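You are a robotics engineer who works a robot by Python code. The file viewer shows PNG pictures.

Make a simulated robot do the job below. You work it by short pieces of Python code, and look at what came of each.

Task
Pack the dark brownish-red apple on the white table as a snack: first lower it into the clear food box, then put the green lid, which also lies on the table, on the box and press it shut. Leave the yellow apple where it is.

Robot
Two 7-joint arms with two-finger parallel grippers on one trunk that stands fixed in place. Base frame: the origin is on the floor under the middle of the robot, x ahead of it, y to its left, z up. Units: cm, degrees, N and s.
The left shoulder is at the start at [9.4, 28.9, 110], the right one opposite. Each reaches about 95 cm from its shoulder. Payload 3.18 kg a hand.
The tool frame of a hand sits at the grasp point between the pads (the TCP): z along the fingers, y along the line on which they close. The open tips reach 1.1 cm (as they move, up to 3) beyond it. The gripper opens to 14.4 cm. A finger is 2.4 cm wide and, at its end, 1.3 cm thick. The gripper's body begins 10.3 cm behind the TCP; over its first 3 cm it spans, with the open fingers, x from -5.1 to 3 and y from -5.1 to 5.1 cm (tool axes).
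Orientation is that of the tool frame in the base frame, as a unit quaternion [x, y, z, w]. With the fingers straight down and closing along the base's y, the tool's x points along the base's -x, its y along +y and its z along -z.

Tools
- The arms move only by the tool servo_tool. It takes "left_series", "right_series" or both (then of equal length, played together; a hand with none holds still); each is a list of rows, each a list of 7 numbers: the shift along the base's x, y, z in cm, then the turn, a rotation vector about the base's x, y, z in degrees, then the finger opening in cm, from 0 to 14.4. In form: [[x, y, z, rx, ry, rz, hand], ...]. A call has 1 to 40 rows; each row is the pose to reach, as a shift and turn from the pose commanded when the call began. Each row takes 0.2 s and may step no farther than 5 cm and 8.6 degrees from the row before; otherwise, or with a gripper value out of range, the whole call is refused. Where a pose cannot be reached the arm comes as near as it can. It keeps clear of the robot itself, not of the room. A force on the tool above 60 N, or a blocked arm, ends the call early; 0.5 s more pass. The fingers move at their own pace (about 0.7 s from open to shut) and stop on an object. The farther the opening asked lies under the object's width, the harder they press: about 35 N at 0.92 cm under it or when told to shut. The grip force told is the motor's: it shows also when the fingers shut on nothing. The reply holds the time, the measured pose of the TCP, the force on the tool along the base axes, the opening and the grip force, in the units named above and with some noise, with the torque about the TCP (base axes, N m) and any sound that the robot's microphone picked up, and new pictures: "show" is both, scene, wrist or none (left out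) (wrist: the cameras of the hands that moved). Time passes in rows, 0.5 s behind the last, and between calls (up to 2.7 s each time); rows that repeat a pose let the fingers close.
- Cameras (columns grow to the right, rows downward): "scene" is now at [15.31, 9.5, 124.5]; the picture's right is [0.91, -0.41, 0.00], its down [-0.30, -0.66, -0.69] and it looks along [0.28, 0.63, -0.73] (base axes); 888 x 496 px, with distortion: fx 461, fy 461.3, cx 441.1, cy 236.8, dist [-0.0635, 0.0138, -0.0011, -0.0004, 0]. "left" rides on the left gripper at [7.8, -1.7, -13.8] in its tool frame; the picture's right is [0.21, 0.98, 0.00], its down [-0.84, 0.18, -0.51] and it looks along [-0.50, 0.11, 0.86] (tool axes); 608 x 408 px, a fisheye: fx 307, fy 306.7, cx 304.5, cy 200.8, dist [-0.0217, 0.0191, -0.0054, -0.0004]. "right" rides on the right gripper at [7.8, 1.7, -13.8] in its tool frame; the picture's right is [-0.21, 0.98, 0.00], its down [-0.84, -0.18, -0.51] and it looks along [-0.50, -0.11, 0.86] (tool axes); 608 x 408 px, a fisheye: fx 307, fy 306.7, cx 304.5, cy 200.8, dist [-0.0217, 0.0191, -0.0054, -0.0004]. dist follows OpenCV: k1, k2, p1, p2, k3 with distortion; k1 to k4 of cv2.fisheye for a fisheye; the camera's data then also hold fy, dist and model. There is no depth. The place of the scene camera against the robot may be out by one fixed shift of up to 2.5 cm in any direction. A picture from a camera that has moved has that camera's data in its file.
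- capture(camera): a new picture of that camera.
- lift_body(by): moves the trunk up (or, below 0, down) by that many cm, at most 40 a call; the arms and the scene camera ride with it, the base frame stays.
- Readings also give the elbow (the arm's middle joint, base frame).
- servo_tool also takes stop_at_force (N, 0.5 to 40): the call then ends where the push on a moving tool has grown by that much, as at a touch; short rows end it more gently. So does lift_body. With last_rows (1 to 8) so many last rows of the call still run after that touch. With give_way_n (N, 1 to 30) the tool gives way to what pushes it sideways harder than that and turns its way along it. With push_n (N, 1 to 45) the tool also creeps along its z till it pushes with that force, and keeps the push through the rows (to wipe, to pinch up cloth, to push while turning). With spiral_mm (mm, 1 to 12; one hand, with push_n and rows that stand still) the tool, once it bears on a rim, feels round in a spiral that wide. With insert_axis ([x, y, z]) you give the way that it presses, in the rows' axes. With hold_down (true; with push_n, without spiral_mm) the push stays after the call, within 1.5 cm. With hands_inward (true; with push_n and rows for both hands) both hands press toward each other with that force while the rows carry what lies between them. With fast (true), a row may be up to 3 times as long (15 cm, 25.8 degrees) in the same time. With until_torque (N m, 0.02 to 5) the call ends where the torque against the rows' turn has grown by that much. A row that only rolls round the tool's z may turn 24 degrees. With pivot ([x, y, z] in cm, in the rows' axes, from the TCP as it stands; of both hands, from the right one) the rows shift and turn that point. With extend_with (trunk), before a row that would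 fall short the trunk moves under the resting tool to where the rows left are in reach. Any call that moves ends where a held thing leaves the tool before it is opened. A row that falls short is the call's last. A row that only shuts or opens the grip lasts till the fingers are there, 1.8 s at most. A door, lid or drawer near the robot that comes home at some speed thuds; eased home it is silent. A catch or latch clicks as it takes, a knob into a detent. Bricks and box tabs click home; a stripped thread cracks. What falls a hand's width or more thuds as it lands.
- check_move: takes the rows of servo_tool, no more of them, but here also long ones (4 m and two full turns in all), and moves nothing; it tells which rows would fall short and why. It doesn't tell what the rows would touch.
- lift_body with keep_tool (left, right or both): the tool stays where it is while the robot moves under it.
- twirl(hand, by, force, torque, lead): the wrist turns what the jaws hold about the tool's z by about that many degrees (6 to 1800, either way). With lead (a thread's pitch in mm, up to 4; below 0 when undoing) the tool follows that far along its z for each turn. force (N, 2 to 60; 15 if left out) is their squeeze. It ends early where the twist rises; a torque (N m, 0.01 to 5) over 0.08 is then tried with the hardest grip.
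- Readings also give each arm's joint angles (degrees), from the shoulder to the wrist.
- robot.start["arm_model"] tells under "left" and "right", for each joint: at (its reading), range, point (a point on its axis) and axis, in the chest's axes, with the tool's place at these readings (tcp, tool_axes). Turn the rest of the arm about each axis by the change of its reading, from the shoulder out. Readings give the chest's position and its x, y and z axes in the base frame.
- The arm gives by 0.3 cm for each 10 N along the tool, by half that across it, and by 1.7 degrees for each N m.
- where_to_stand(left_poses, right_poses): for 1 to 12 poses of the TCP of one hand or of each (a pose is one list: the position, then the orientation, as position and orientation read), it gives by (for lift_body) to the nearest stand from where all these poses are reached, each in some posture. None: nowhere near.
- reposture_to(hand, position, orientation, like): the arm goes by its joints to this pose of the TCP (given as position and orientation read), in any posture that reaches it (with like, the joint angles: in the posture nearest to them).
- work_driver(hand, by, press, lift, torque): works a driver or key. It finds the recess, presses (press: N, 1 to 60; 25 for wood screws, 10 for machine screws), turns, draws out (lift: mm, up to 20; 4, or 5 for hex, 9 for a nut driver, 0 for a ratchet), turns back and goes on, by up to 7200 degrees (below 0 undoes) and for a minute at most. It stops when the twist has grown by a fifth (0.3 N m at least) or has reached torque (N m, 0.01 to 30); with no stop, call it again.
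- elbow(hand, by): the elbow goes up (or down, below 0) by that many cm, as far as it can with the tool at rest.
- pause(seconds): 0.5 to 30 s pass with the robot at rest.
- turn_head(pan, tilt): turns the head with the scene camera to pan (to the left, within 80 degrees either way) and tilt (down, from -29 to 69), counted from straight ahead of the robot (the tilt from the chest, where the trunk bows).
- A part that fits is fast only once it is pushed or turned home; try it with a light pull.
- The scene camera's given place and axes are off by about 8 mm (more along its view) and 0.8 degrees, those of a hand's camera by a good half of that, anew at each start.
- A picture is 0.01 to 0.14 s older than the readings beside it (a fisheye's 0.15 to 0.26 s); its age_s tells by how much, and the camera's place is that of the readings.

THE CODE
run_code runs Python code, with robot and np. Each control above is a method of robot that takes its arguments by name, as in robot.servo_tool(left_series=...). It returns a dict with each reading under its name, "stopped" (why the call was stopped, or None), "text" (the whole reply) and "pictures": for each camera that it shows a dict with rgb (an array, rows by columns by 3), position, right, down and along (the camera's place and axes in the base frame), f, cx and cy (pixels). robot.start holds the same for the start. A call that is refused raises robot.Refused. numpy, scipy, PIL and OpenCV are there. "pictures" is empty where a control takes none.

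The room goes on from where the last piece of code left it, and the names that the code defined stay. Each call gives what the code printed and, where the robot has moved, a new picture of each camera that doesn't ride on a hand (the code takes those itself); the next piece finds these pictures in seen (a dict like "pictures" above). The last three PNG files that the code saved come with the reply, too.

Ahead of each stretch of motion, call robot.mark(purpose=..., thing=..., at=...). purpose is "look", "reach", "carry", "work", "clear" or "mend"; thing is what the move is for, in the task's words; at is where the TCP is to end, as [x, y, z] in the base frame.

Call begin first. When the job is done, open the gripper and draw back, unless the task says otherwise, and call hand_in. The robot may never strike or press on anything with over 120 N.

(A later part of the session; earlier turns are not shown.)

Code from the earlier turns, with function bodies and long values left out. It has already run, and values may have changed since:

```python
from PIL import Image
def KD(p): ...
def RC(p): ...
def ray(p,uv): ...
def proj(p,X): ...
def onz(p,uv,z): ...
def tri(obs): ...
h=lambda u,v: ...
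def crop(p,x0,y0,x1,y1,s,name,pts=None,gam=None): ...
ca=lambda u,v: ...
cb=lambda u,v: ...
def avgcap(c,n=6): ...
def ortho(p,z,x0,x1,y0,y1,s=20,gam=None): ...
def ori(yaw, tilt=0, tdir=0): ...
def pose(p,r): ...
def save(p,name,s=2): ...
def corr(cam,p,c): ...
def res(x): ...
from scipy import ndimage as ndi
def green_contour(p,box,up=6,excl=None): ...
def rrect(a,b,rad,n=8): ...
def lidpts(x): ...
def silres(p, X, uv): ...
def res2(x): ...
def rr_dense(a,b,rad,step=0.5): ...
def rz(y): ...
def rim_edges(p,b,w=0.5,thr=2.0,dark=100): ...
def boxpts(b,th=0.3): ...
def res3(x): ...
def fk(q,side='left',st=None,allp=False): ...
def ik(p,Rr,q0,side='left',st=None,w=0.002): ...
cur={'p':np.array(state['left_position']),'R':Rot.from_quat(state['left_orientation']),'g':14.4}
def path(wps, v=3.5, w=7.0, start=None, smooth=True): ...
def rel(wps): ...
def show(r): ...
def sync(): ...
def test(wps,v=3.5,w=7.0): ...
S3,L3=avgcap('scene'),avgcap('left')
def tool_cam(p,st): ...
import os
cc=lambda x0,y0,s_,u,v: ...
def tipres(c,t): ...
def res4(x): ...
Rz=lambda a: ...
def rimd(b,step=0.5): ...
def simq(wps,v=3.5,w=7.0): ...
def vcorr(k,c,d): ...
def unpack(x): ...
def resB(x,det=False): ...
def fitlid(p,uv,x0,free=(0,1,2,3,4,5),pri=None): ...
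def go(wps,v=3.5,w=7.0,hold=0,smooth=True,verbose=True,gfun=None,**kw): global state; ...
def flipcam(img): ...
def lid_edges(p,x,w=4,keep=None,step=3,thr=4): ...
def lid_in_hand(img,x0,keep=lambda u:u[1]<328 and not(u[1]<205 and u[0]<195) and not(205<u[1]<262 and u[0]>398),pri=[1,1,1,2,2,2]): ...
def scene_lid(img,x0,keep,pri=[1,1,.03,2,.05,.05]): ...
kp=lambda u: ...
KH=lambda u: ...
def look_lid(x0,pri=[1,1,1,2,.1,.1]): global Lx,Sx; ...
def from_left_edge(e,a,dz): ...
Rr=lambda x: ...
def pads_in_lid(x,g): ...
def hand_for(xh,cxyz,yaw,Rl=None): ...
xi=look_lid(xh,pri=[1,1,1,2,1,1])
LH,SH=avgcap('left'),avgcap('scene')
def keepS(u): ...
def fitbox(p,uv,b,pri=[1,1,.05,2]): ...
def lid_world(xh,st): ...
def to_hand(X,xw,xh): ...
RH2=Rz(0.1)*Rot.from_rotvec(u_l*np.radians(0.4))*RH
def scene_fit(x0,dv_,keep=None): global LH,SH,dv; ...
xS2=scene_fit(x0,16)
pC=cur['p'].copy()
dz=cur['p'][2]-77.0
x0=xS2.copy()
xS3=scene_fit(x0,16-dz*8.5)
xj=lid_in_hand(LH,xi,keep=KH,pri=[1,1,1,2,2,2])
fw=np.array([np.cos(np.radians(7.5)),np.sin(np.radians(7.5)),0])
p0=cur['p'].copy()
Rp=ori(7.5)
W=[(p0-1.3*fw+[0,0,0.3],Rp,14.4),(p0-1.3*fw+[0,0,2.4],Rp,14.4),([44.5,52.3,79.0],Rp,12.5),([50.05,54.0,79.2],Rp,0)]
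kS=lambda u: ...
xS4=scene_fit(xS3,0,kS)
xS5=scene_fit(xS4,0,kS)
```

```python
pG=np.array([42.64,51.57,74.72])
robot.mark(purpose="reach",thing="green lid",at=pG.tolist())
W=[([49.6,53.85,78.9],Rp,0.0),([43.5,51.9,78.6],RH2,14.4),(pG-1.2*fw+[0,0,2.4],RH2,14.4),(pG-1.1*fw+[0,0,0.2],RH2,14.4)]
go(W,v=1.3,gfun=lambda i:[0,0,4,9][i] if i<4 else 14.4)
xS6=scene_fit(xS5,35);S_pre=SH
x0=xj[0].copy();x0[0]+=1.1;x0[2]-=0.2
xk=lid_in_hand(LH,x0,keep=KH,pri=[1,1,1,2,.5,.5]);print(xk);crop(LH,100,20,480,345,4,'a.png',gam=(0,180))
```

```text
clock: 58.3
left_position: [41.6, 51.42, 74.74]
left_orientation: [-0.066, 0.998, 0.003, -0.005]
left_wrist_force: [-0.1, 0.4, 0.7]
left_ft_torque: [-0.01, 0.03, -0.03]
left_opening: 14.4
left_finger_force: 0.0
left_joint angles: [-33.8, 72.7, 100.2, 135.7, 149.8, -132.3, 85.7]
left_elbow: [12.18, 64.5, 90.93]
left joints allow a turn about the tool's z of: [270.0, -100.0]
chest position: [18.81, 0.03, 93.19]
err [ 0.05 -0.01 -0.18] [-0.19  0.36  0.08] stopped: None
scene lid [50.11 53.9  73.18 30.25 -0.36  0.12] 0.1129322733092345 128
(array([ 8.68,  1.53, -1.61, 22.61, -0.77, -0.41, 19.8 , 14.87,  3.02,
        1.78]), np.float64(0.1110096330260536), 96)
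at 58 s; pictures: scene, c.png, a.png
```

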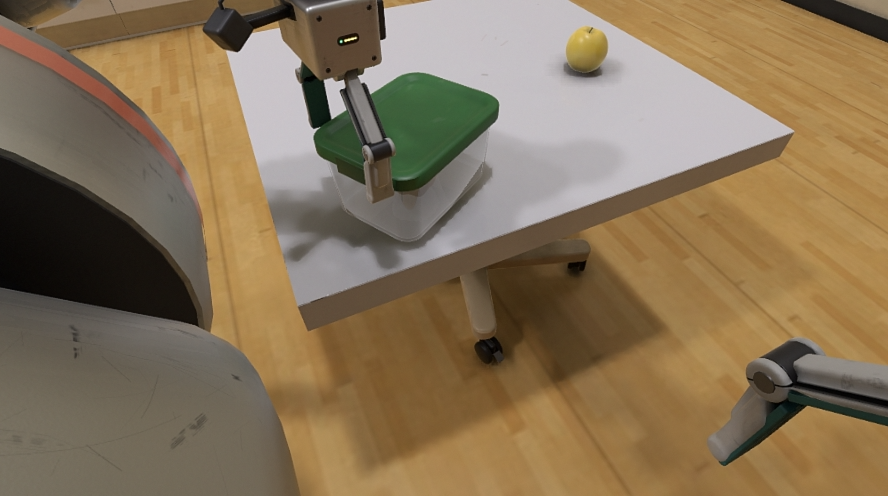

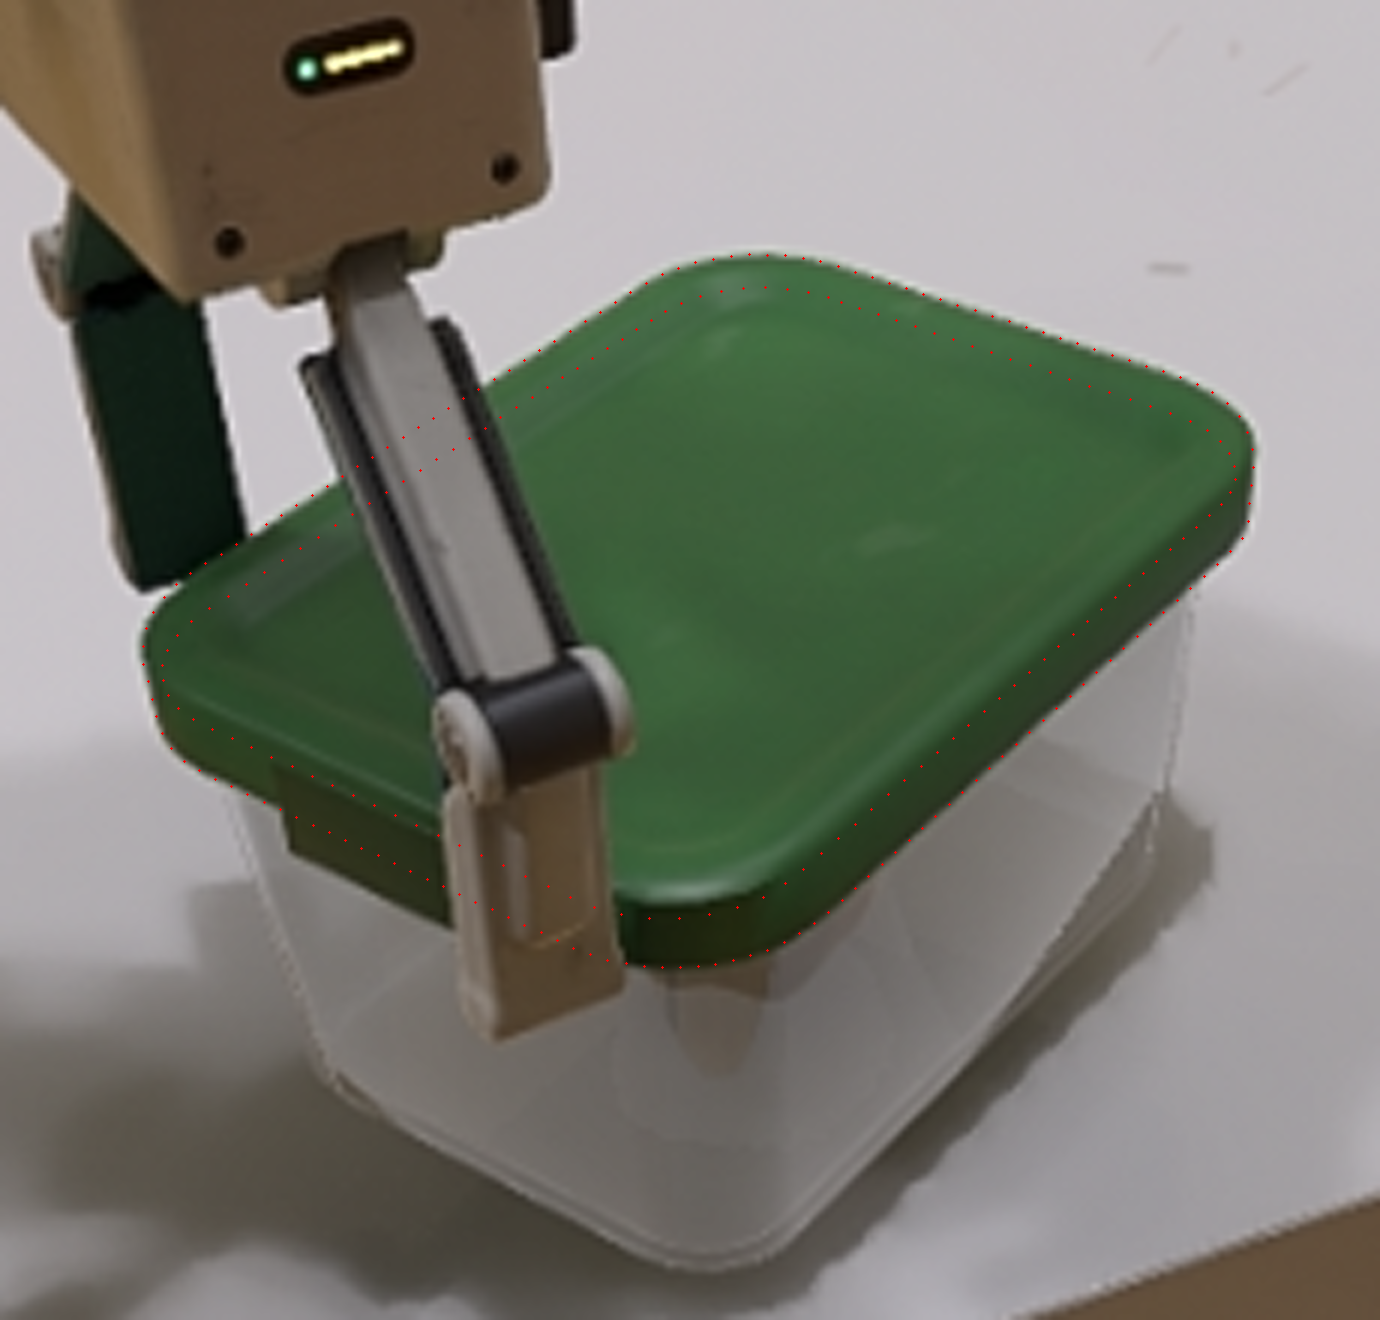

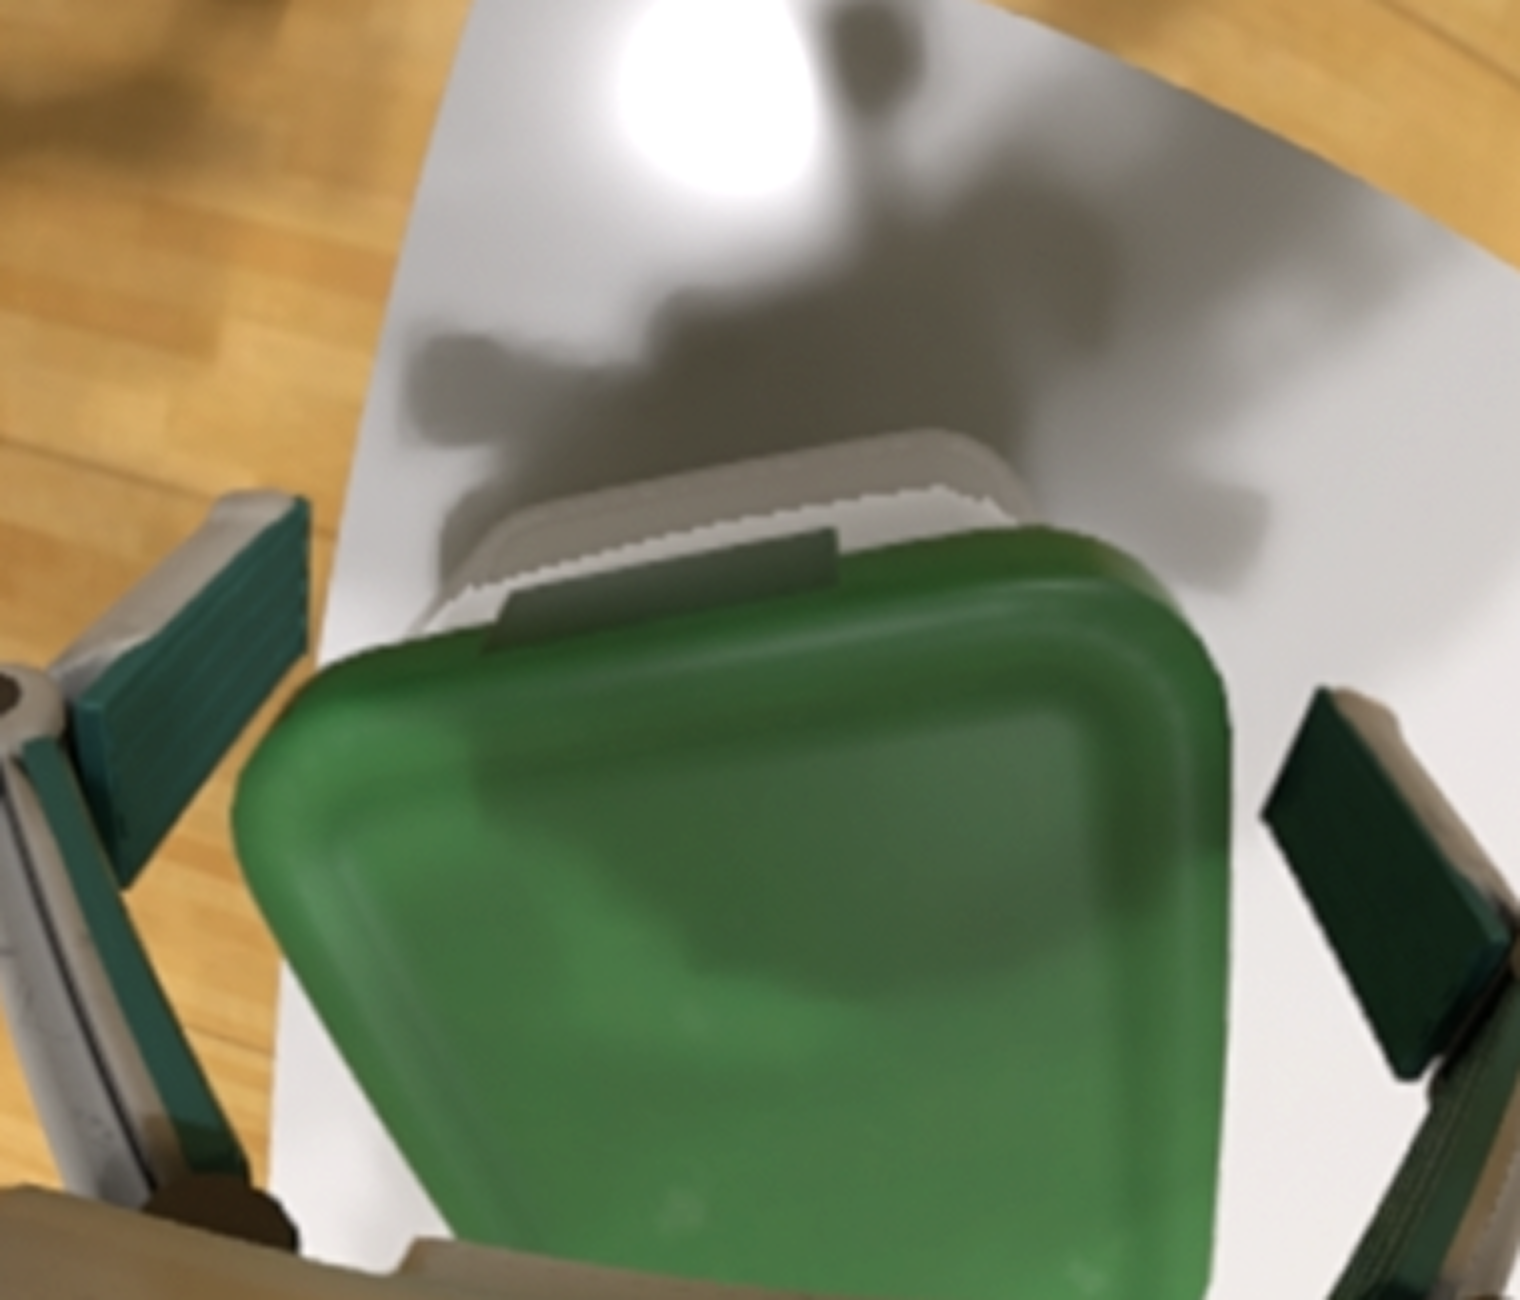

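```python
pG=cur['p']+1.15*fw
go([(pG,RH2,14.4)],v=0.4,verbose=False)
go([(pG,RH2,12.8)],hold=2,gfun=lambda i:[13.8,13.2,12.8][i])
Sg=avgcap('scene')
robot.mark(purpose="work",thing="green lid",at=(pG+[0,0,0.6]).tolist())
go([(pG+[0,0,0.6],RH2,12.8)],v=0.2,hold=3)
Sp=avgcap('scene')
crop(Sg,300,60,510,260,3,'a.png',gam=(20,200));crop(Sp,300,60,510,260,3,'b.png',gam=(20,200))
Image.fromarray(np.hstack([np.array(Image.open('a.png')),np.array(Image.open('b.png'))])).save('c.png');os.remove('a.png');os.remove('b.png')
def shift(a,b,box):
    x0,y0,x1,y1=box;g=lambda p:p['rgb'].astype(float).mean(2)
    hp=lambda p:ndi.gaussian_filter(g(p),0.8)-ndi.gaussian_filter(g(p),3)
    A_,B_=hp(a),hp(b);best=[]
    for dy in np.arange(-7,7.1,0.25):
        for dx in np.arange(-3,3.1,0.25):
            Y,X=np.mgrid[y0:y1,x0:x1];w=ndi.map_coordinates(B_,[Y+dy,X+dx],order=1);best.append((np.corrcoef(w.ravel(),A_[y0:y1,x0:x1].ravel())[0,1],dx,dy))
    return np.round(max(best),2)
RG={'lid left':(310,135,335,165),'lid right':(475,90,505,125),'box foot':(385,228,430,246),'box left foot':(336,195,360,220),'table':(290,295,320,335),'speck':(476,68,492,80)}
for k,b in RG.items(): print(k,shift(Sg,Sp,b))
```

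```text
clock: 60.4
left_position: [42.61, 51.5, 74.7]
left_orientation: [-0.066, 0.998, 0.003, -0.006]
left_wrist_force: [0.1, -0.7, -0.2]
left_mean force: [0.22, 0.02, 0.35]
left_ft_torque: [-0.04, 0.01, 0.05]
left_opening: 13.88
left_finger_force: 34.0
left_joint angles: [-33.9, 74.5, 99.8, 134.0, 149.2, -132.1, 85.7]
left_elbow: [13.39, 64.83, 91.3]
left joints allow a turn about the tool's z of: [270.0, -100.0]
chest position: [18.82, 0.03, 93.19]
err [-0.08 -0.08 -0.22] [-0.2   0.47  0.08] stopped: None
clock: 61.7
left_position: [42.59, 51.59, 75.03]
left_orientation: [-0.067, 0.998, 0.001, -0.01]
left_wrist_force: [-0.2, 0.5, -4.0]
left_mean force: [0.04, 0.01, -3.68]
left_ft_torque: [-0.09, 0.21, 0.01]
left_opening: 13.88
left_finger_force: 33.3
left_joint angles: [-34.3, 74.8, 100.9, 133.6, 150.8, -133.2, 86.5]
left_elbow: [13.48, 64.94, 91.44]
left joints allow a turn about the tool's z of: [270.0, -100.0]
chest position: [18.83, 0.05, 93.18]
err [-0.1   0.01 -0.49] [-0.46  0.92  0.2 ] stopped: None
lid left [ 0.99 -1.   -3.5 ]
lid right [ 1.   -0.25  0.  ]
box foot [ 0.91 -1.25 -1.25]
box left foot [ 0.86 -1.5  -0.5 ]
table [1. 0. 0.]
speck [ 0.99  0.   -0.25]
at 62 s; pictures: scene, c.png
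```

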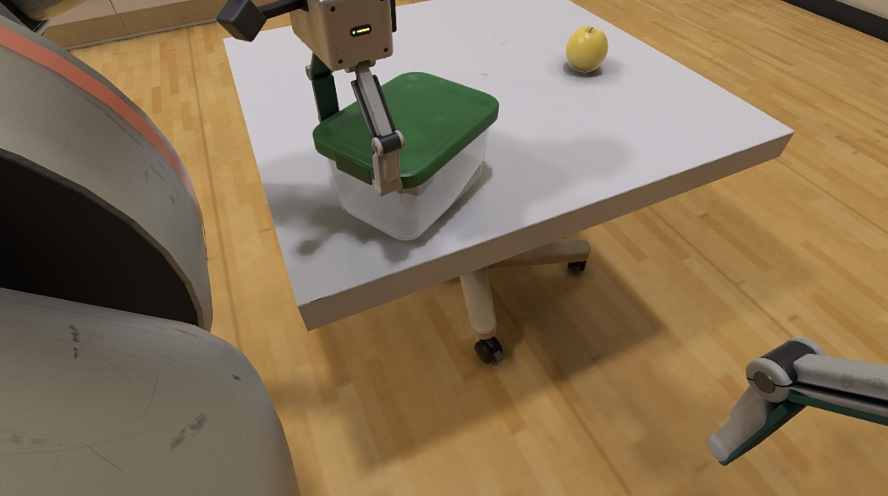

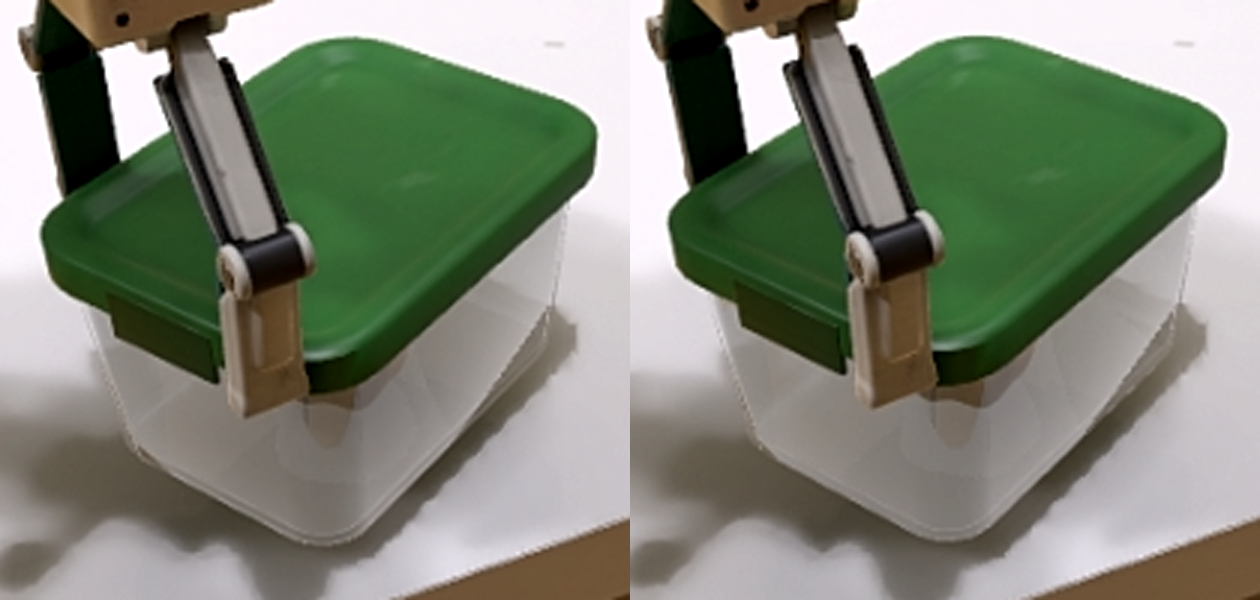

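```python
END=np.array([49,64,89.])
robot.mark(purpose="carry",thing="green lid",at=pG.tolist())
go([(pG,RH2,12.8)],v=0.2,verbose=False)
robot.mark(purpose="clear",thing="green lid",at=END.tolist())
go([(pG,RH2,14.4)])
W=[(pG-1.3*fw+[0,0,0.3],RH2,14.4),(pG-1.3*fw+[0,0,3.2],ori(7.5,2,40),14.4),(END,ori(7.5,18,45),14.4)]
go(W,v=2.2)
xS7=scene_fit(xS5,0,lambda u:not(330<u[0]<376 and u[1]>150) and not(395<u[0]<440 and u[1]>150))
crop(SH,280,0,720,260,3,'c.png');save(LH,'a.png')
print('yellow',shift(S3,SH,(562,22,612,75)),'table',shift(S3,SH,(770,115,800,150)))
```

```text
clock: 63.2
left_position: [42.71, 51.4, 74.54]
left_orientation: [-0.066, 0.998, 0.003, -0.003]
left_wrist_force: [0.0, 0.1, -0.2]
left_mean force: [-0.6, 0.03, 0.19]
left_ft_torque: [-0.01, 0.02, -0.01]
left_opening: 14.4
left_finger_force: 0.2
left_joint angles: [-33.6, 74.3, 99.4, 134.3, 148.5, -131.5, 85.3]
left_elbow: [13.21, 64.78, 90.97]
left joints allow a turn about the tool's z of: [270.0, -100.0]
chest position: [18.82, 0.03, 93.19]
err [ 0.02 -0.18 -0.38] [-0.18  0.13  0.08] stopped: None
clock: 66.5
left_position: [49.0, 63.98, 88.73]
left_orientation: [-0.066, 0.986, 0.102, 0.116]
left_wrist_force: [0.5, 0.1, -0.7]
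left_ft_torque: [0.02, -0.03, -0.06]
left_opening: 14.4
left_finger_force: 0.0
left_joint angles: [-39.4, 81.1, 125.3, 114.2, 154.5, -154.3, 84.6]
left_elbow: [16.9, 65.14, 93.35]
left joints allow a turn about the tool's z of: [260.0, -100.0]
chest position: [18.61, -0.16, 93.04]
err [ 0.   -0.02 -0.27] [-0.17  0.16  0.16] stopped: None
scene lid [50.18 53.9  73.15 30.21 -0.4   0.  ] 0.10648229212604479 180
yellow [1. 0. 0.] table [1. 0. 0.]
at 66 s; pictures: scene, c.png, a.png
```

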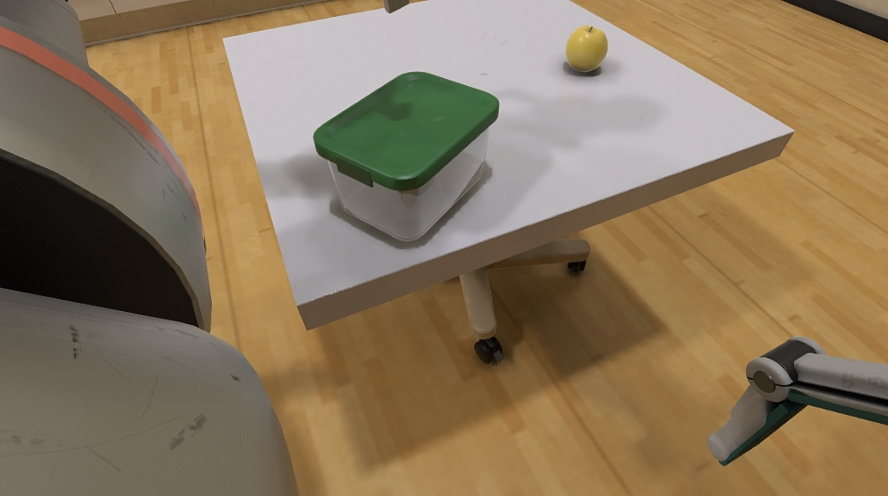

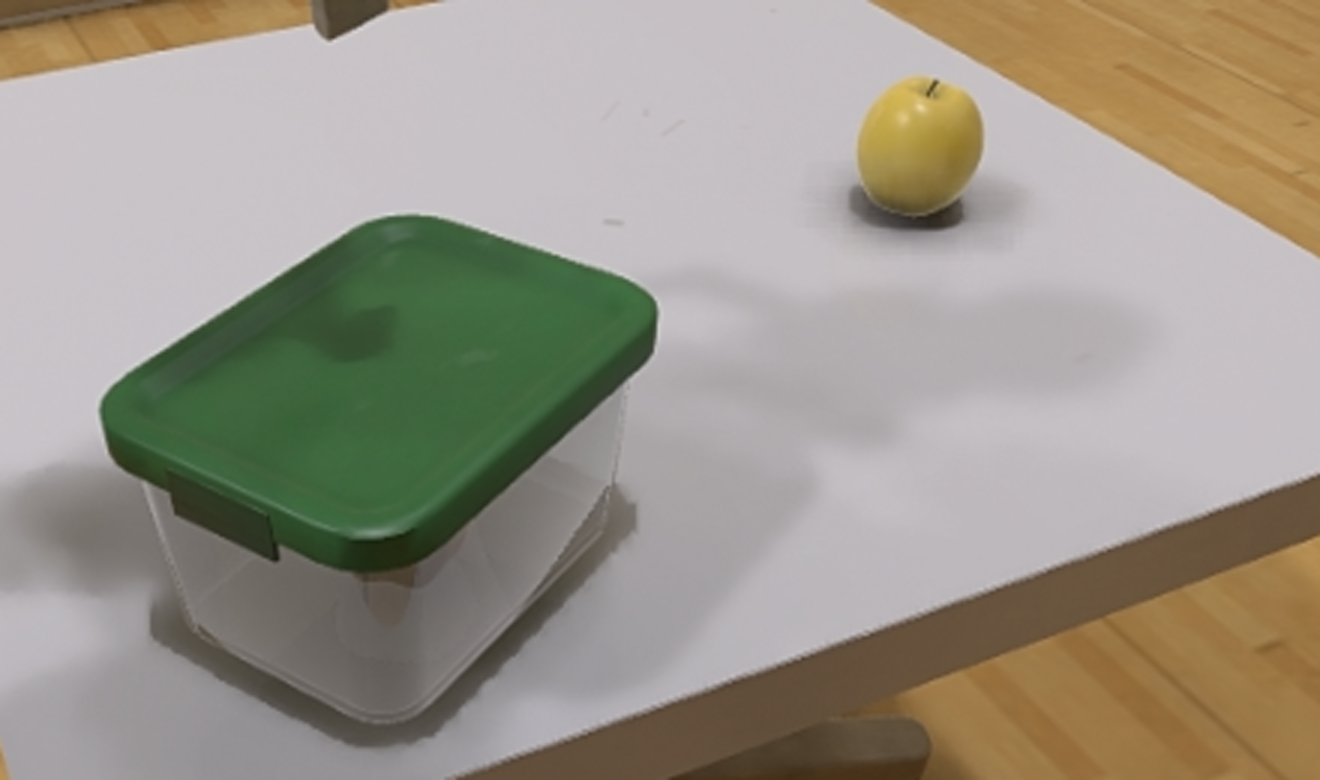

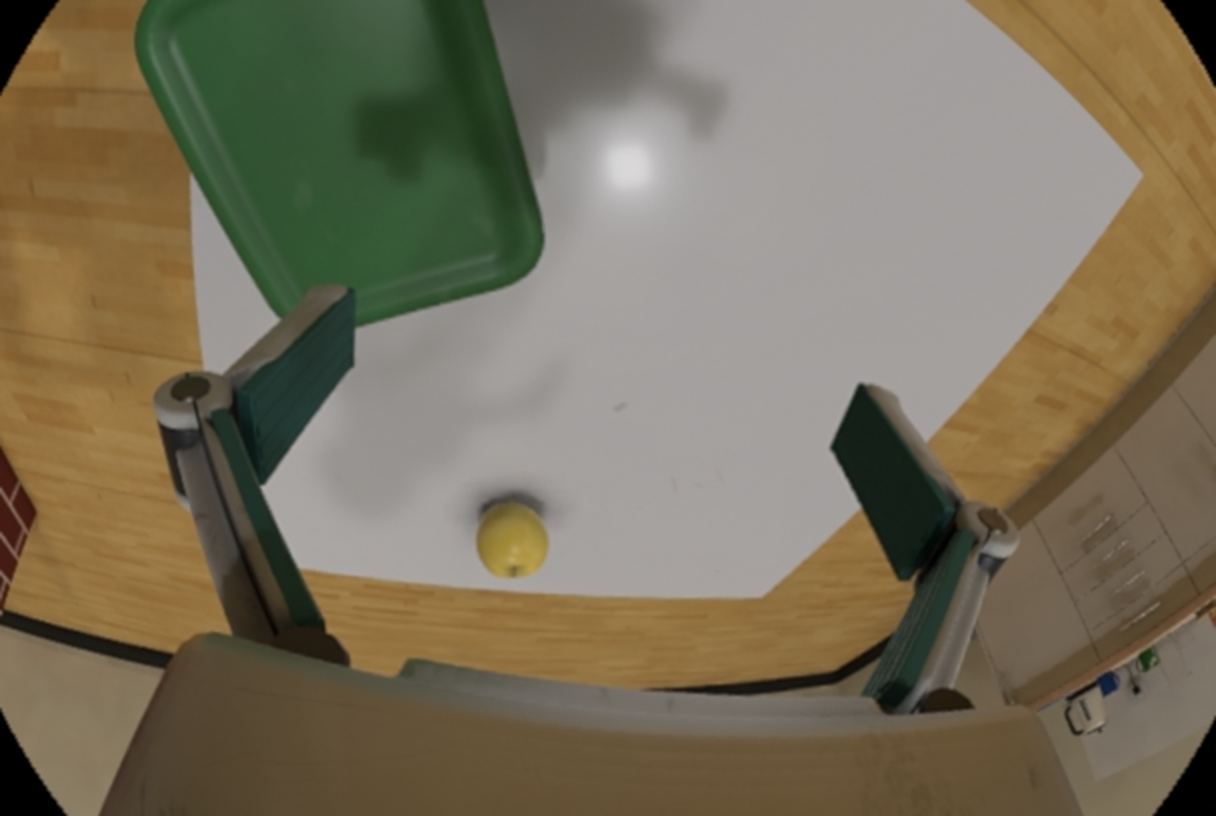

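Request:
hand_in()

```text
Handed in.
```

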